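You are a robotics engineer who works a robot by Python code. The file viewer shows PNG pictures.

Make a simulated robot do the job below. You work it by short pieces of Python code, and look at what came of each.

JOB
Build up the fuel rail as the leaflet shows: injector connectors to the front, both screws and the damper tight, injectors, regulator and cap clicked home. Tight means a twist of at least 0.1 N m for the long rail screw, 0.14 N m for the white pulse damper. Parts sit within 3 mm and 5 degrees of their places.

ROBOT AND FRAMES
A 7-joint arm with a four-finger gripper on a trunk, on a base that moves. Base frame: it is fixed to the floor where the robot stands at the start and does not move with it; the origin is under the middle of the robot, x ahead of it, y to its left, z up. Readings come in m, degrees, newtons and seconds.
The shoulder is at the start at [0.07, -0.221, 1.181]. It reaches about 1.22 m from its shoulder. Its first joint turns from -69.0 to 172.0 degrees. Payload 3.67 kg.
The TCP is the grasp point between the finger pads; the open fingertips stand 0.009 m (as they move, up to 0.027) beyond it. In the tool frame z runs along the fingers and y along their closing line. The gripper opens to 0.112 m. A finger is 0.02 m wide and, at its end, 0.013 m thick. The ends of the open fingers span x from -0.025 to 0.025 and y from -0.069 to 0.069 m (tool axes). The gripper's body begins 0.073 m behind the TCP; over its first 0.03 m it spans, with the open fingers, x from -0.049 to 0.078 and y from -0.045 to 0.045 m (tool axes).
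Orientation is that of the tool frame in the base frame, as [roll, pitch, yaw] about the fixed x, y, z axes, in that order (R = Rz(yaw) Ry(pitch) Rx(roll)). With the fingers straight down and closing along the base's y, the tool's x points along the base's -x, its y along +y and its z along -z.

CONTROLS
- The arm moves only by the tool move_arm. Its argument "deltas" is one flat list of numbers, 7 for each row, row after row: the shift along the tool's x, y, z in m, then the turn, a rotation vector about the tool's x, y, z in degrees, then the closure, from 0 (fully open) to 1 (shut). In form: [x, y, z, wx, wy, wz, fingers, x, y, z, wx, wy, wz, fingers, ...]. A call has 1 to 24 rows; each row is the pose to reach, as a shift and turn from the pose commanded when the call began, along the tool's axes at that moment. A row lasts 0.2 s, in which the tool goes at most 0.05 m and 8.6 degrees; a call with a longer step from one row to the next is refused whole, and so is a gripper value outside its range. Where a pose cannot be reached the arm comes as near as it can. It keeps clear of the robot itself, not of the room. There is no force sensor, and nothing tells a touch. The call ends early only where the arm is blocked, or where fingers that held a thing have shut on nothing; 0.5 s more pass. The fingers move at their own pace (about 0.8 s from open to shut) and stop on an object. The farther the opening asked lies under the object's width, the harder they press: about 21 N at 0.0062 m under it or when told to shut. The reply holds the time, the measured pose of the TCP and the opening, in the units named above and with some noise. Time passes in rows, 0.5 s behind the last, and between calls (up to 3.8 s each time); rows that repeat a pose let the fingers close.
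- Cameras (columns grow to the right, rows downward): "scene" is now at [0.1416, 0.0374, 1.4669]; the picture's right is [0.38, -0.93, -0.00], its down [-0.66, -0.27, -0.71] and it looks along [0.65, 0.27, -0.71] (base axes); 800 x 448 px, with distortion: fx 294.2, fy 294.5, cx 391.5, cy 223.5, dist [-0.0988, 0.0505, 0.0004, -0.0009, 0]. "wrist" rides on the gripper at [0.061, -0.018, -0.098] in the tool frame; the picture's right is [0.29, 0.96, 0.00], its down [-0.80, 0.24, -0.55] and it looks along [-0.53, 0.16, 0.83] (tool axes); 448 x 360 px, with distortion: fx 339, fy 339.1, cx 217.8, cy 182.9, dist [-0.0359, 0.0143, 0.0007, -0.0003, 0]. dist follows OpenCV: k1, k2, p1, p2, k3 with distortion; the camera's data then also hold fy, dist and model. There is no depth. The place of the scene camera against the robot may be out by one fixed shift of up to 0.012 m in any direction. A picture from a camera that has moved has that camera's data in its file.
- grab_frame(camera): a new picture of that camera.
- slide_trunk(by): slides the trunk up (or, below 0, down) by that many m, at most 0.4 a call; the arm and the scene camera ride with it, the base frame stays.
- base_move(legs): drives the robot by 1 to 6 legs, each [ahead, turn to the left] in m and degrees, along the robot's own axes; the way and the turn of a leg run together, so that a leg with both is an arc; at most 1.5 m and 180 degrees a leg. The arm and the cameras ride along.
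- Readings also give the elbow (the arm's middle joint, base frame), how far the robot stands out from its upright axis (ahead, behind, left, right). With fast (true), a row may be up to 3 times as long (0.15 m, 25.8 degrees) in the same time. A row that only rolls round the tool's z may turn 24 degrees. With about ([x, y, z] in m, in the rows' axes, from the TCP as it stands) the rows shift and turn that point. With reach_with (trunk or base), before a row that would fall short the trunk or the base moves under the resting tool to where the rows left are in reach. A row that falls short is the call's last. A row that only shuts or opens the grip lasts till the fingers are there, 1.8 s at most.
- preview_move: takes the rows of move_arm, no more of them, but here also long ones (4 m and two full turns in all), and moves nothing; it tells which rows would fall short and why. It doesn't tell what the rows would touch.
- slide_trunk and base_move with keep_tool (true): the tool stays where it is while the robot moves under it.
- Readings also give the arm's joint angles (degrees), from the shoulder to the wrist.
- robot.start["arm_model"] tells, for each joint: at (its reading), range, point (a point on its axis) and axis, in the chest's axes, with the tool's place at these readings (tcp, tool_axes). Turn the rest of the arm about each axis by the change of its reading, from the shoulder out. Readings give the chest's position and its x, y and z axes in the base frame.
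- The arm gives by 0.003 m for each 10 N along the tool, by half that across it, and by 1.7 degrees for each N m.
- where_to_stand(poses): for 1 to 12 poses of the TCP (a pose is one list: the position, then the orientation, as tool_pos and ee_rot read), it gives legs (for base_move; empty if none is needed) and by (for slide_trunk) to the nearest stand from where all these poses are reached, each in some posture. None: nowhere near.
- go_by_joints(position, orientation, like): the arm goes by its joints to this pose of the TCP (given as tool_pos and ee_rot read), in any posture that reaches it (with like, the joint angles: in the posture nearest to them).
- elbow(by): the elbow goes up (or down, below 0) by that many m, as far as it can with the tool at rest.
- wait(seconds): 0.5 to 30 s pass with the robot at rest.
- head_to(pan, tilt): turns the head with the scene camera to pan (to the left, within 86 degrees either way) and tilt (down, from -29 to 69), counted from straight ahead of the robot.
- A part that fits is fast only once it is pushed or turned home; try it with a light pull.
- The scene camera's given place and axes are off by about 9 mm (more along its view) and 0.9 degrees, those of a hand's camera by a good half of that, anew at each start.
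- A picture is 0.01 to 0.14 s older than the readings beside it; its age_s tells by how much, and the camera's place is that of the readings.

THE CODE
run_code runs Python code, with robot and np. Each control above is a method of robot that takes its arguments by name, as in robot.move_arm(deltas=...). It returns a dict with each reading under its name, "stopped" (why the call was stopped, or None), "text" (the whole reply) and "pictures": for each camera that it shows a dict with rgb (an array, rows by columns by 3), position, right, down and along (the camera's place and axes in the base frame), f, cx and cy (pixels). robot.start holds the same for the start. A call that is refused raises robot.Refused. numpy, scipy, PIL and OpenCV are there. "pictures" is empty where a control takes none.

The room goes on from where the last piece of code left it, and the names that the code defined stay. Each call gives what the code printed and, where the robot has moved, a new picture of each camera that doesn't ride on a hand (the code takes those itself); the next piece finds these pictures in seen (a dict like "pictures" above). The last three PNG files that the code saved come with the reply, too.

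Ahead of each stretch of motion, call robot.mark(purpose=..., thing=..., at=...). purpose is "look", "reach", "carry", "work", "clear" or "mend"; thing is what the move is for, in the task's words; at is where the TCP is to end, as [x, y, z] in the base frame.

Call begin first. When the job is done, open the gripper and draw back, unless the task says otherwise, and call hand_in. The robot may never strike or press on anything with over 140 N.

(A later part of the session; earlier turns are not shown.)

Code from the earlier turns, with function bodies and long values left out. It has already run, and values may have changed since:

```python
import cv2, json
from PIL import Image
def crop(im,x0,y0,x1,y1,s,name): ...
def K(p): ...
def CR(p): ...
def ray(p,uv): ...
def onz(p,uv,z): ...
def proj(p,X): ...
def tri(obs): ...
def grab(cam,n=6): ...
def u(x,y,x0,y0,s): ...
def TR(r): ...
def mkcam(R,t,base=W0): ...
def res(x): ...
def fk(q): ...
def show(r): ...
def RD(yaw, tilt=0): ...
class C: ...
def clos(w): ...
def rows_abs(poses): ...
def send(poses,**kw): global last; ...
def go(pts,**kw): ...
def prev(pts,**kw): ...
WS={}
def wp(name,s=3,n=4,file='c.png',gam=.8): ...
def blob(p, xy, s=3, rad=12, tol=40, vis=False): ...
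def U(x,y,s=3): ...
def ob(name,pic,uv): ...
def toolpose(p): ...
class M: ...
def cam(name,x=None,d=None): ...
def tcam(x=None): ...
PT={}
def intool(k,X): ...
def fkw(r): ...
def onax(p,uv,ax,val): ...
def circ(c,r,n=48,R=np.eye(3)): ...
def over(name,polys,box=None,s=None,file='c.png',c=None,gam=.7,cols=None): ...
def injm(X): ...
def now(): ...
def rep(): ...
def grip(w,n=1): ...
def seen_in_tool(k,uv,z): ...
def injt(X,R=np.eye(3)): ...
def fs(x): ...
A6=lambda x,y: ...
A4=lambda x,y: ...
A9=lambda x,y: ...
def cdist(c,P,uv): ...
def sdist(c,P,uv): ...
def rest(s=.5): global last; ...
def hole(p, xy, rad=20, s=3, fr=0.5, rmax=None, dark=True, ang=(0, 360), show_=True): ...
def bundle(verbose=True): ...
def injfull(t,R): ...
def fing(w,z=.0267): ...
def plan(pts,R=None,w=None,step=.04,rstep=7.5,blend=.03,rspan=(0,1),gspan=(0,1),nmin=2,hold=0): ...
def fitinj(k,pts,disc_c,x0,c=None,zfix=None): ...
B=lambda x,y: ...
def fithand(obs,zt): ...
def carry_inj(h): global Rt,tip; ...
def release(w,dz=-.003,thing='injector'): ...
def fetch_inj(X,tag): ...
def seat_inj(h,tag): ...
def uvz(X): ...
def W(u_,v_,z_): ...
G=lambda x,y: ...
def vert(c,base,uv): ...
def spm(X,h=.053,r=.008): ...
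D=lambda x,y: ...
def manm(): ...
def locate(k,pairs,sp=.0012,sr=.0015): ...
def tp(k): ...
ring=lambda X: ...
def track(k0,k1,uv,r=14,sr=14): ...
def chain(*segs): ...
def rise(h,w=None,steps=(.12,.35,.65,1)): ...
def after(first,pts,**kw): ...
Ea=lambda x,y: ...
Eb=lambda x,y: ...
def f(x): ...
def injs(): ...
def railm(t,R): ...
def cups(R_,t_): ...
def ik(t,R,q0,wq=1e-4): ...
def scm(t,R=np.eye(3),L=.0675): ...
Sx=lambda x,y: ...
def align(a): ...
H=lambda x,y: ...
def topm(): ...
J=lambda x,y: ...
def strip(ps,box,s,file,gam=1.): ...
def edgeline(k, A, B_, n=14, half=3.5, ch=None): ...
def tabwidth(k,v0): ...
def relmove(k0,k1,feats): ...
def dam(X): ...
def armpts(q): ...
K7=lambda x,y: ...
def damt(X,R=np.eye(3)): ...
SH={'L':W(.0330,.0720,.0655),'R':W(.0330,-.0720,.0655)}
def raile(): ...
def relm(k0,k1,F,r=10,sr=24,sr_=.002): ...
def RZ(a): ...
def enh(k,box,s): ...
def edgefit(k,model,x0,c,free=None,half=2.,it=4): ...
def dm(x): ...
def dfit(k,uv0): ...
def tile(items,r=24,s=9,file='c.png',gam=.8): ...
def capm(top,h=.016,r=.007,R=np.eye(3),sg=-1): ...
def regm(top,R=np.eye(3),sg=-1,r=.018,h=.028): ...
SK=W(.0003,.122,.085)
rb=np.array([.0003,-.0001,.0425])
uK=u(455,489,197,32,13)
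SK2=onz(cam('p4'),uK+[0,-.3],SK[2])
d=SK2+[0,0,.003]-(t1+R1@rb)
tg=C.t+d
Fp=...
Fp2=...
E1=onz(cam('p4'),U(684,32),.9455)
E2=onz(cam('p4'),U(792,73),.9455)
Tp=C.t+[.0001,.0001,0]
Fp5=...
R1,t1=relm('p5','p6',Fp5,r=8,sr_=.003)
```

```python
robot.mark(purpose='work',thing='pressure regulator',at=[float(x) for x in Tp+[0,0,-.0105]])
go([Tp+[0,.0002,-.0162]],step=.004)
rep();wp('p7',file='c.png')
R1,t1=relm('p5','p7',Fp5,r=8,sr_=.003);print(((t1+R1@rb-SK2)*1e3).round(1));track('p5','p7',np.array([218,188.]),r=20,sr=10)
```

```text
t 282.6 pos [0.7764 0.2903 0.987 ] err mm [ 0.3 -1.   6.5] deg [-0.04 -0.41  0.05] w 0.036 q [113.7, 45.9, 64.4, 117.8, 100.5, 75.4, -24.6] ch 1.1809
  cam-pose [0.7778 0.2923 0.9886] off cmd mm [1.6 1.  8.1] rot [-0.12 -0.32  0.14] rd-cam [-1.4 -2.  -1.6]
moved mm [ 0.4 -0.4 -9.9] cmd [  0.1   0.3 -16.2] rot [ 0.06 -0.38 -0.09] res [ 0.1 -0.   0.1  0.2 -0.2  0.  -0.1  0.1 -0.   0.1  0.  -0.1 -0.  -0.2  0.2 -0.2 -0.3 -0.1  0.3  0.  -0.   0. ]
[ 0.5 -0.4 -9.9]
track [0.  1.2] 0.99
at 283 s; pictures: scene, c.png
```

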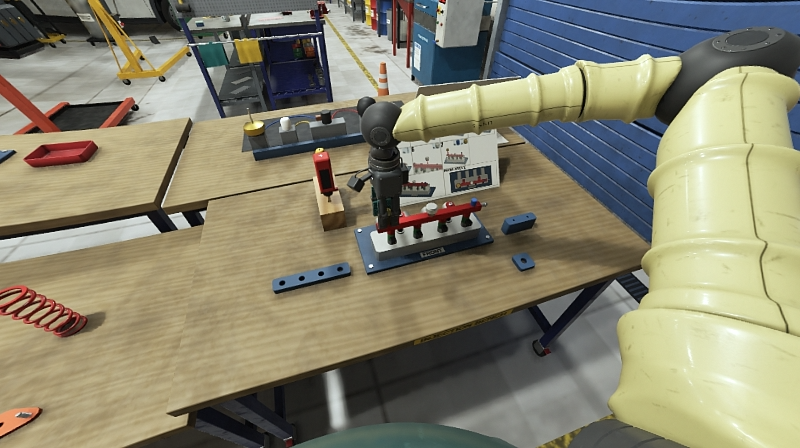

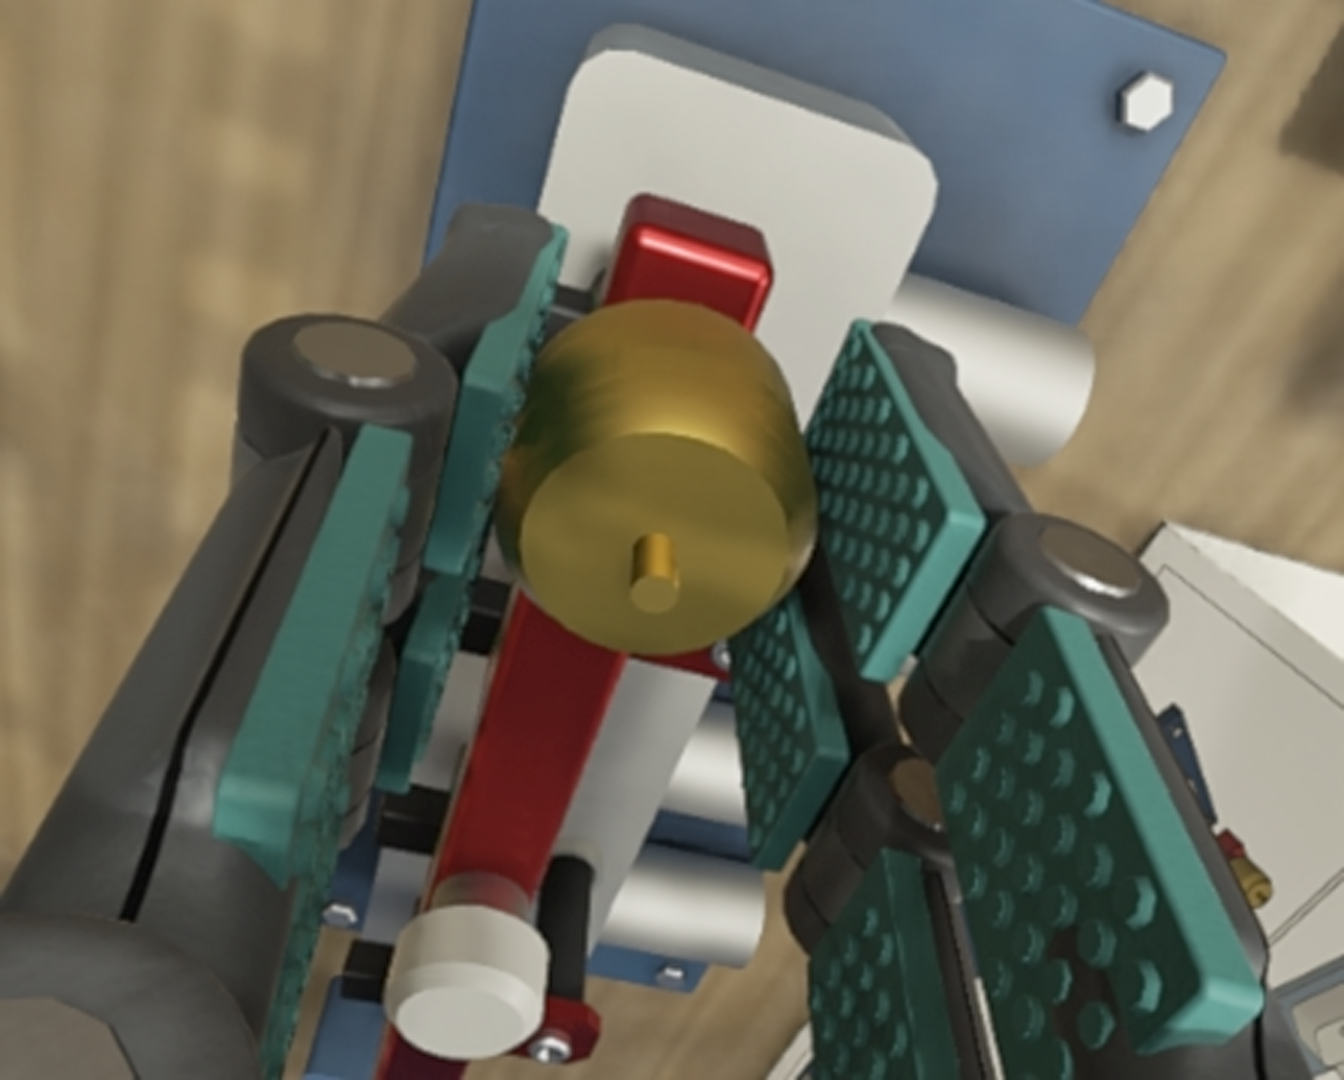

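```python
go([Tp+[0.0002,0,-.0099+.0028]],step=.004)
rep();wp('p8',file=None)
Fp7=[(U(640,235),.9455),(U(768,275),.9455),(U(640,197),.93),(U(1148,102),.8367),(U(1224,55),.833),(U(620,45),.8698),(U(935,172),.8698),(U(1166,523),.822),(U(550,1048),.9353),(U(672,972),.8367),(U(340,912),.8367)]
R1,t1=relm('p7','p8',Fp7,r=8,sr_=.003);print(((t1+R1@rb-SK2)*1e3).round(1));track('p7','p8',np.array([218,189.]),r=20,sr=10)
```

```text
t 283.5 pos [0.7765 0.2904 0.987 ] err mm [ 0.2 -0.7 -2.6] deg [-0.18 -0.13  0.05] w 0.036 q [113.1, 46.0, 65.2, 117.8, 100.4, 76.2, -24.5] ch 1.1806
  cam-pose [0.7782 0.2915 0.9874] off cmd mm [ 1.8  0.4 -2.2] rot [-0.23 -0.09  0.14] rd-cam [-1.7 -1.1 -0.4]
moved mm [ 0.   0.2 -0. ] cmd [ 0.2 -0.2  9.1] rot [-0.16  0.13 -0.01] res [-0.1  0.  -0.   0.   0.1 -0.  -0.   0.   0.1  0.1 -0.   0.   0.  -0.2 -0.1  0.1  0.  -0.  -0.1 -0.1  0.2  0.1]
[ 0.5 -0.4 -9.9]
track [-0.2  0.2] 0.98
at 284 s; pictures: scene
```

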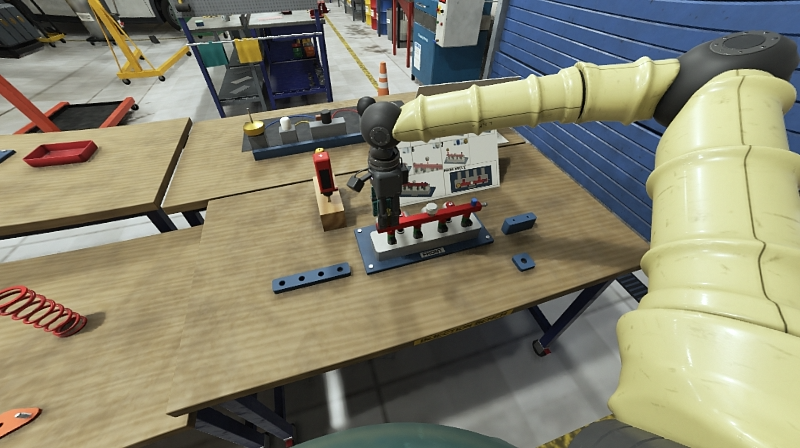

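```python
release(.058,dz=-.0028,thing='pressure regulator');wp('p9',file='d.png')
fin=W(-.19,-.11,.19)
rows=after(rise(.05,w=.066),[W(-.04,.085,.205),fin],R=RD(15,12),w=.09,step=.04,rstep=8,blend=.05)
print(len(rows));print(np.array([uvz(r[0]) for r in rows]).round(3))
pv=robot.preview_move(deltas=rows_abs(rows[-24:]))['text'];print(pv[:400])
if 'fall short:' not in pv:
    robot.mark(purpose='clear',thing='pressure regulator',at=[float(x) for x in fin])
    send(rows);rep();wp('z1',file='c.png',n=8)
    s1=grab('scene',8);crop(s1['rgb'],260,120,570,300,4,'s.png')
```

```text
t 284.3 pos [0.7758 0.2912 0.9864] err mm [-0.5  0.1 -0.4] deg [-0.18 -0.13  0.05] w 0.0582 q [113.1, 46.0, 65.2, 117.8, 100.5, 76.2, -24.5] ch 1.1809
24
[[ 0.     0.122  0.123]
 [ 0.     0.122  0.134]
 [ 0.     0.122  0.149]
 [ 0.     0.122  0.167]
 [-0.003  0.119  0.17 ]
 [-0.007  0.115  0.174]
 [-0.014  0.109  0.18 ]
 [-0.022  0.102  0.188]
 [-0.032  0.091  0.195]
 [-0.045  0.077  0.2  ]
 [-0.059  0.06   0.202]
 [-0.073  0.042  0.202]
 [-0.088  0.022  0.2  ]
 [-0.103  0.003  0.199]
 [-0.118 -0.017  0.197]
 [-0.133 -0.035  0.196]
 [-0.146 -0.053  0.194]
 [-0.158 -0.068  0.193]
 [-0.168 -0.081  0.192]
 [-0.176 -0.092  0.191]
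 [-0.183 -0.1    0.191]
 [-0.187 -0.106  0.19 ]
 [-0.189 -0.109  0.19 ]
 [-0.19  -0.11   0.19 ]]
every row is in reach
t 289.4 pos [0.6225 0.0344 1.0593] err mm [-0.4  0.9 -0.5] deg [0.09 0.03 0.02] w 0.0905 q [127.6, 91.9, 68.2, 141.3, 93.7, 91.7, -138.0] ch 1.1798
  cam-pose [0.6237 0.035  1.0608] off cmd mm [0.8 1.4 1. ] rot [ 0.04 -0.02  0.02] rd-cam [-1.2 -0.6 -1.5]
at 289 s; pictures: scene, d.png, c.png, s.png
```

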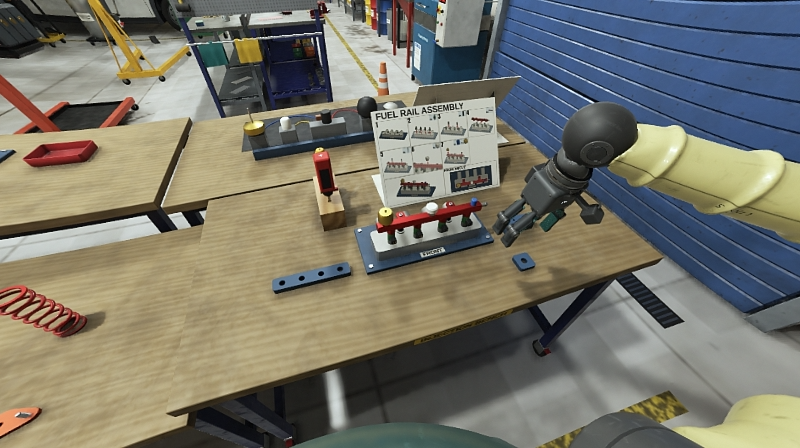

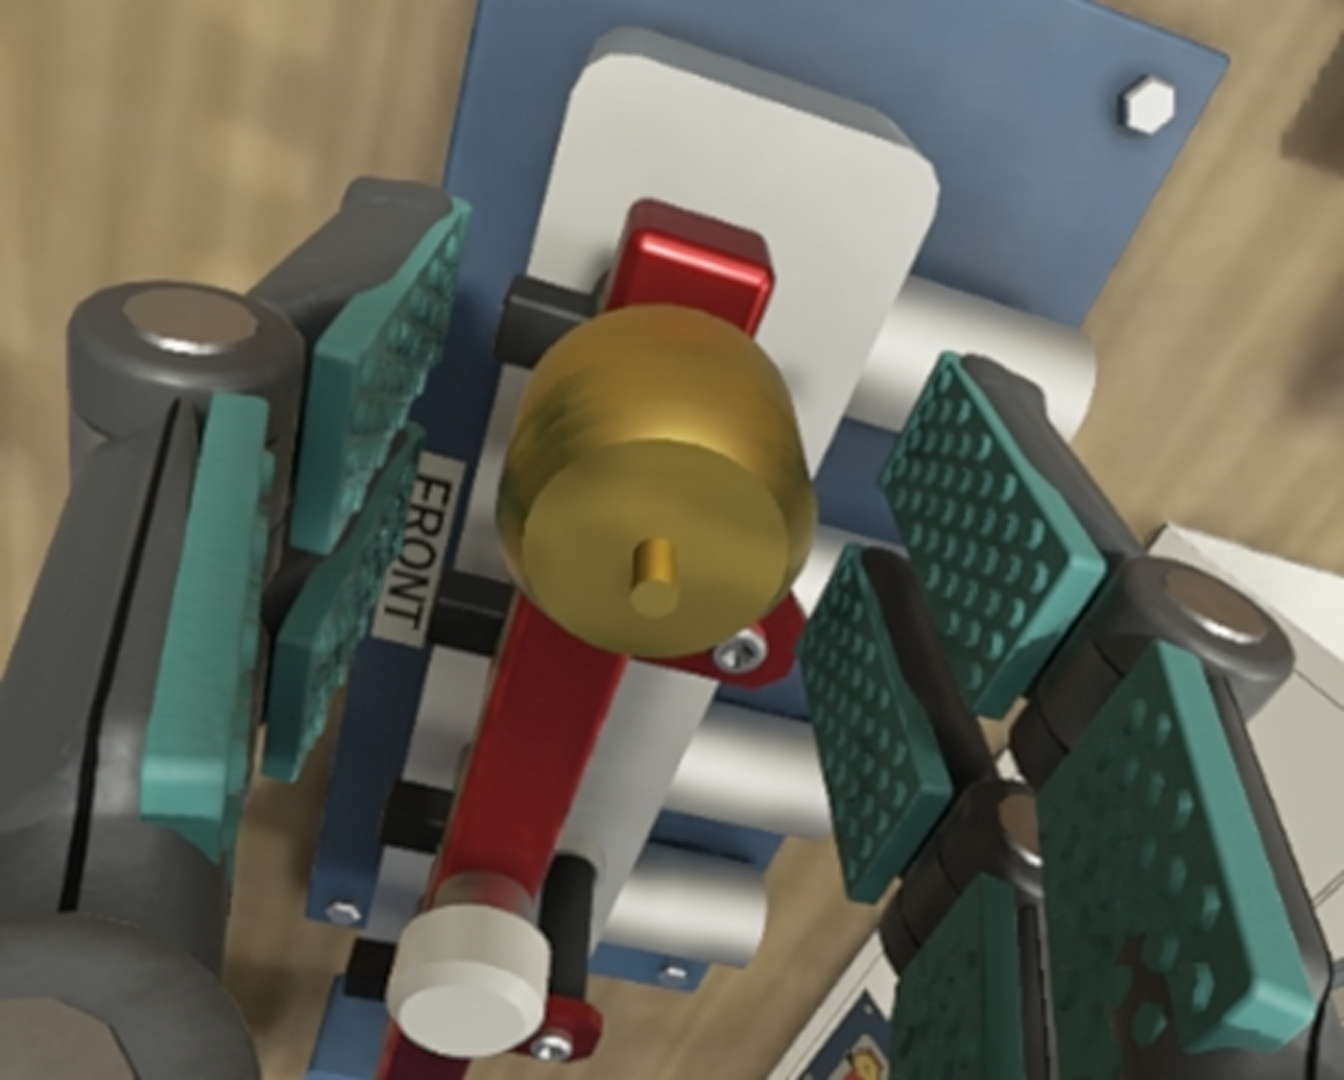

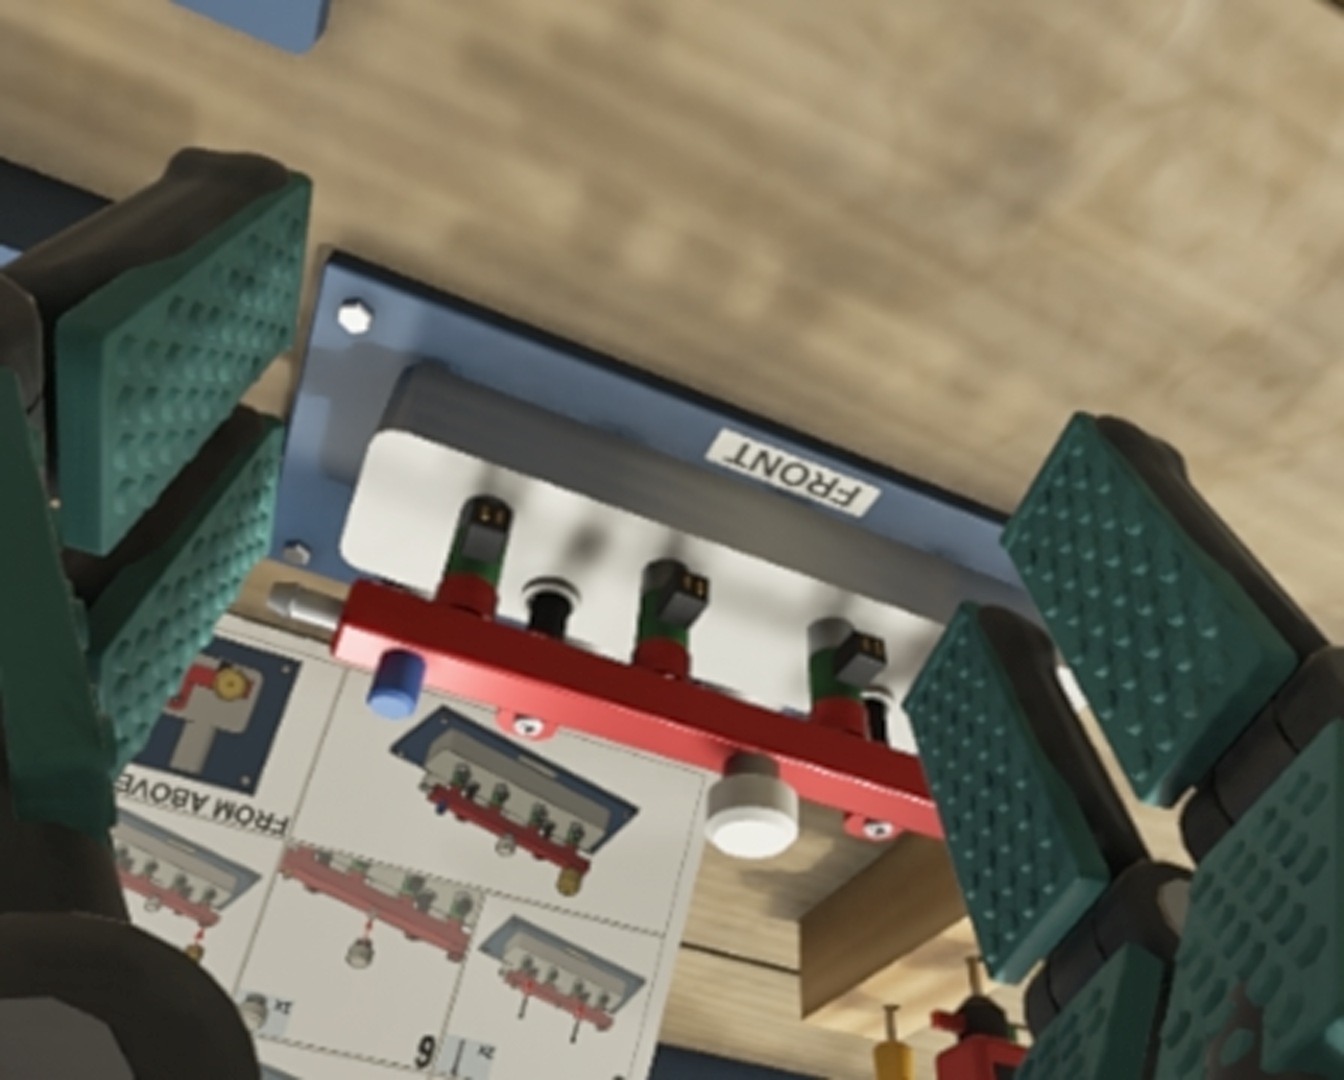

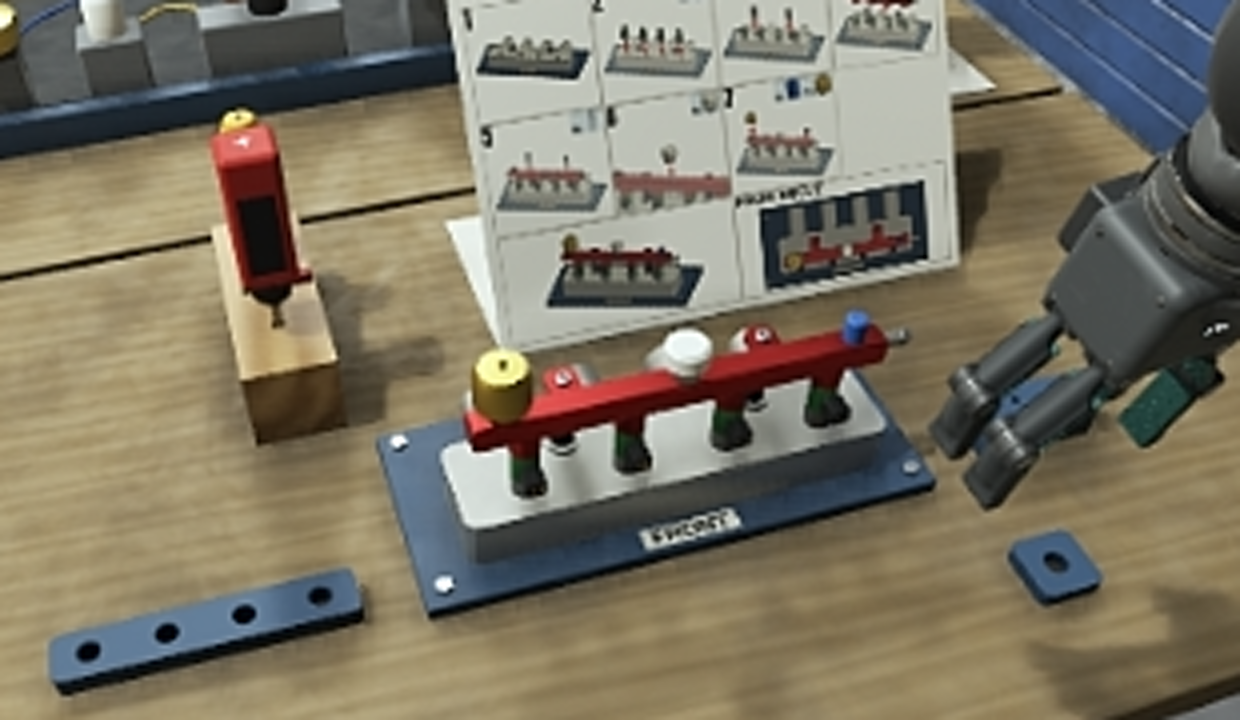

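```python
a=WS['z1']['rgb'][150:300,100:320][::-1,::-1]
Image.fromarray((255*(cv2.resize(a,None,fx=6,fy=6,interpolation=cv2.INTER_CUBIC)/255.)**.75).astype(np.uint8)).save('c.png')
```

```text
at 289 s; pictures: c.png
```

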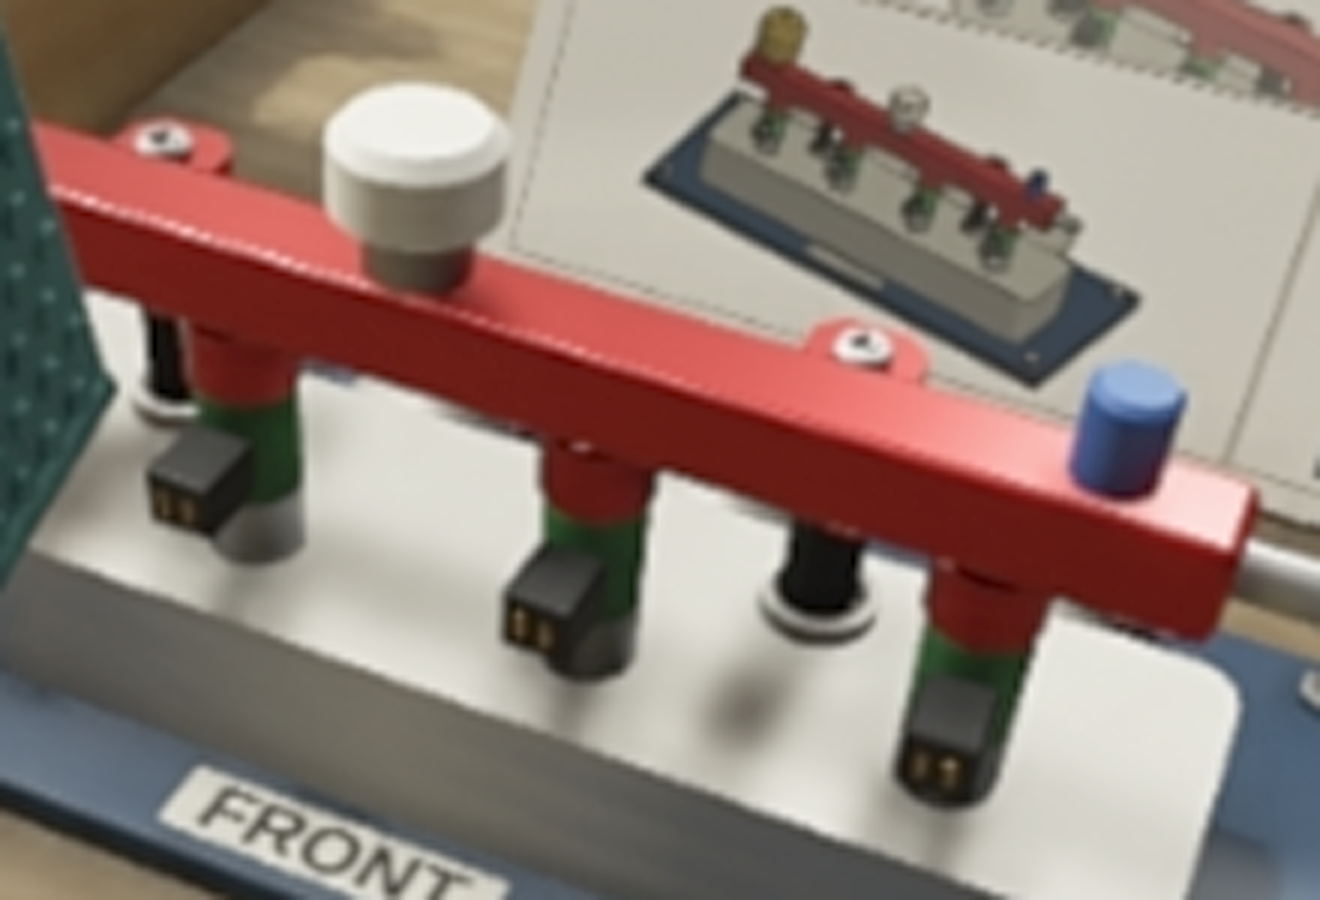

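Request:
hand_in()

```text
Handed in.
```

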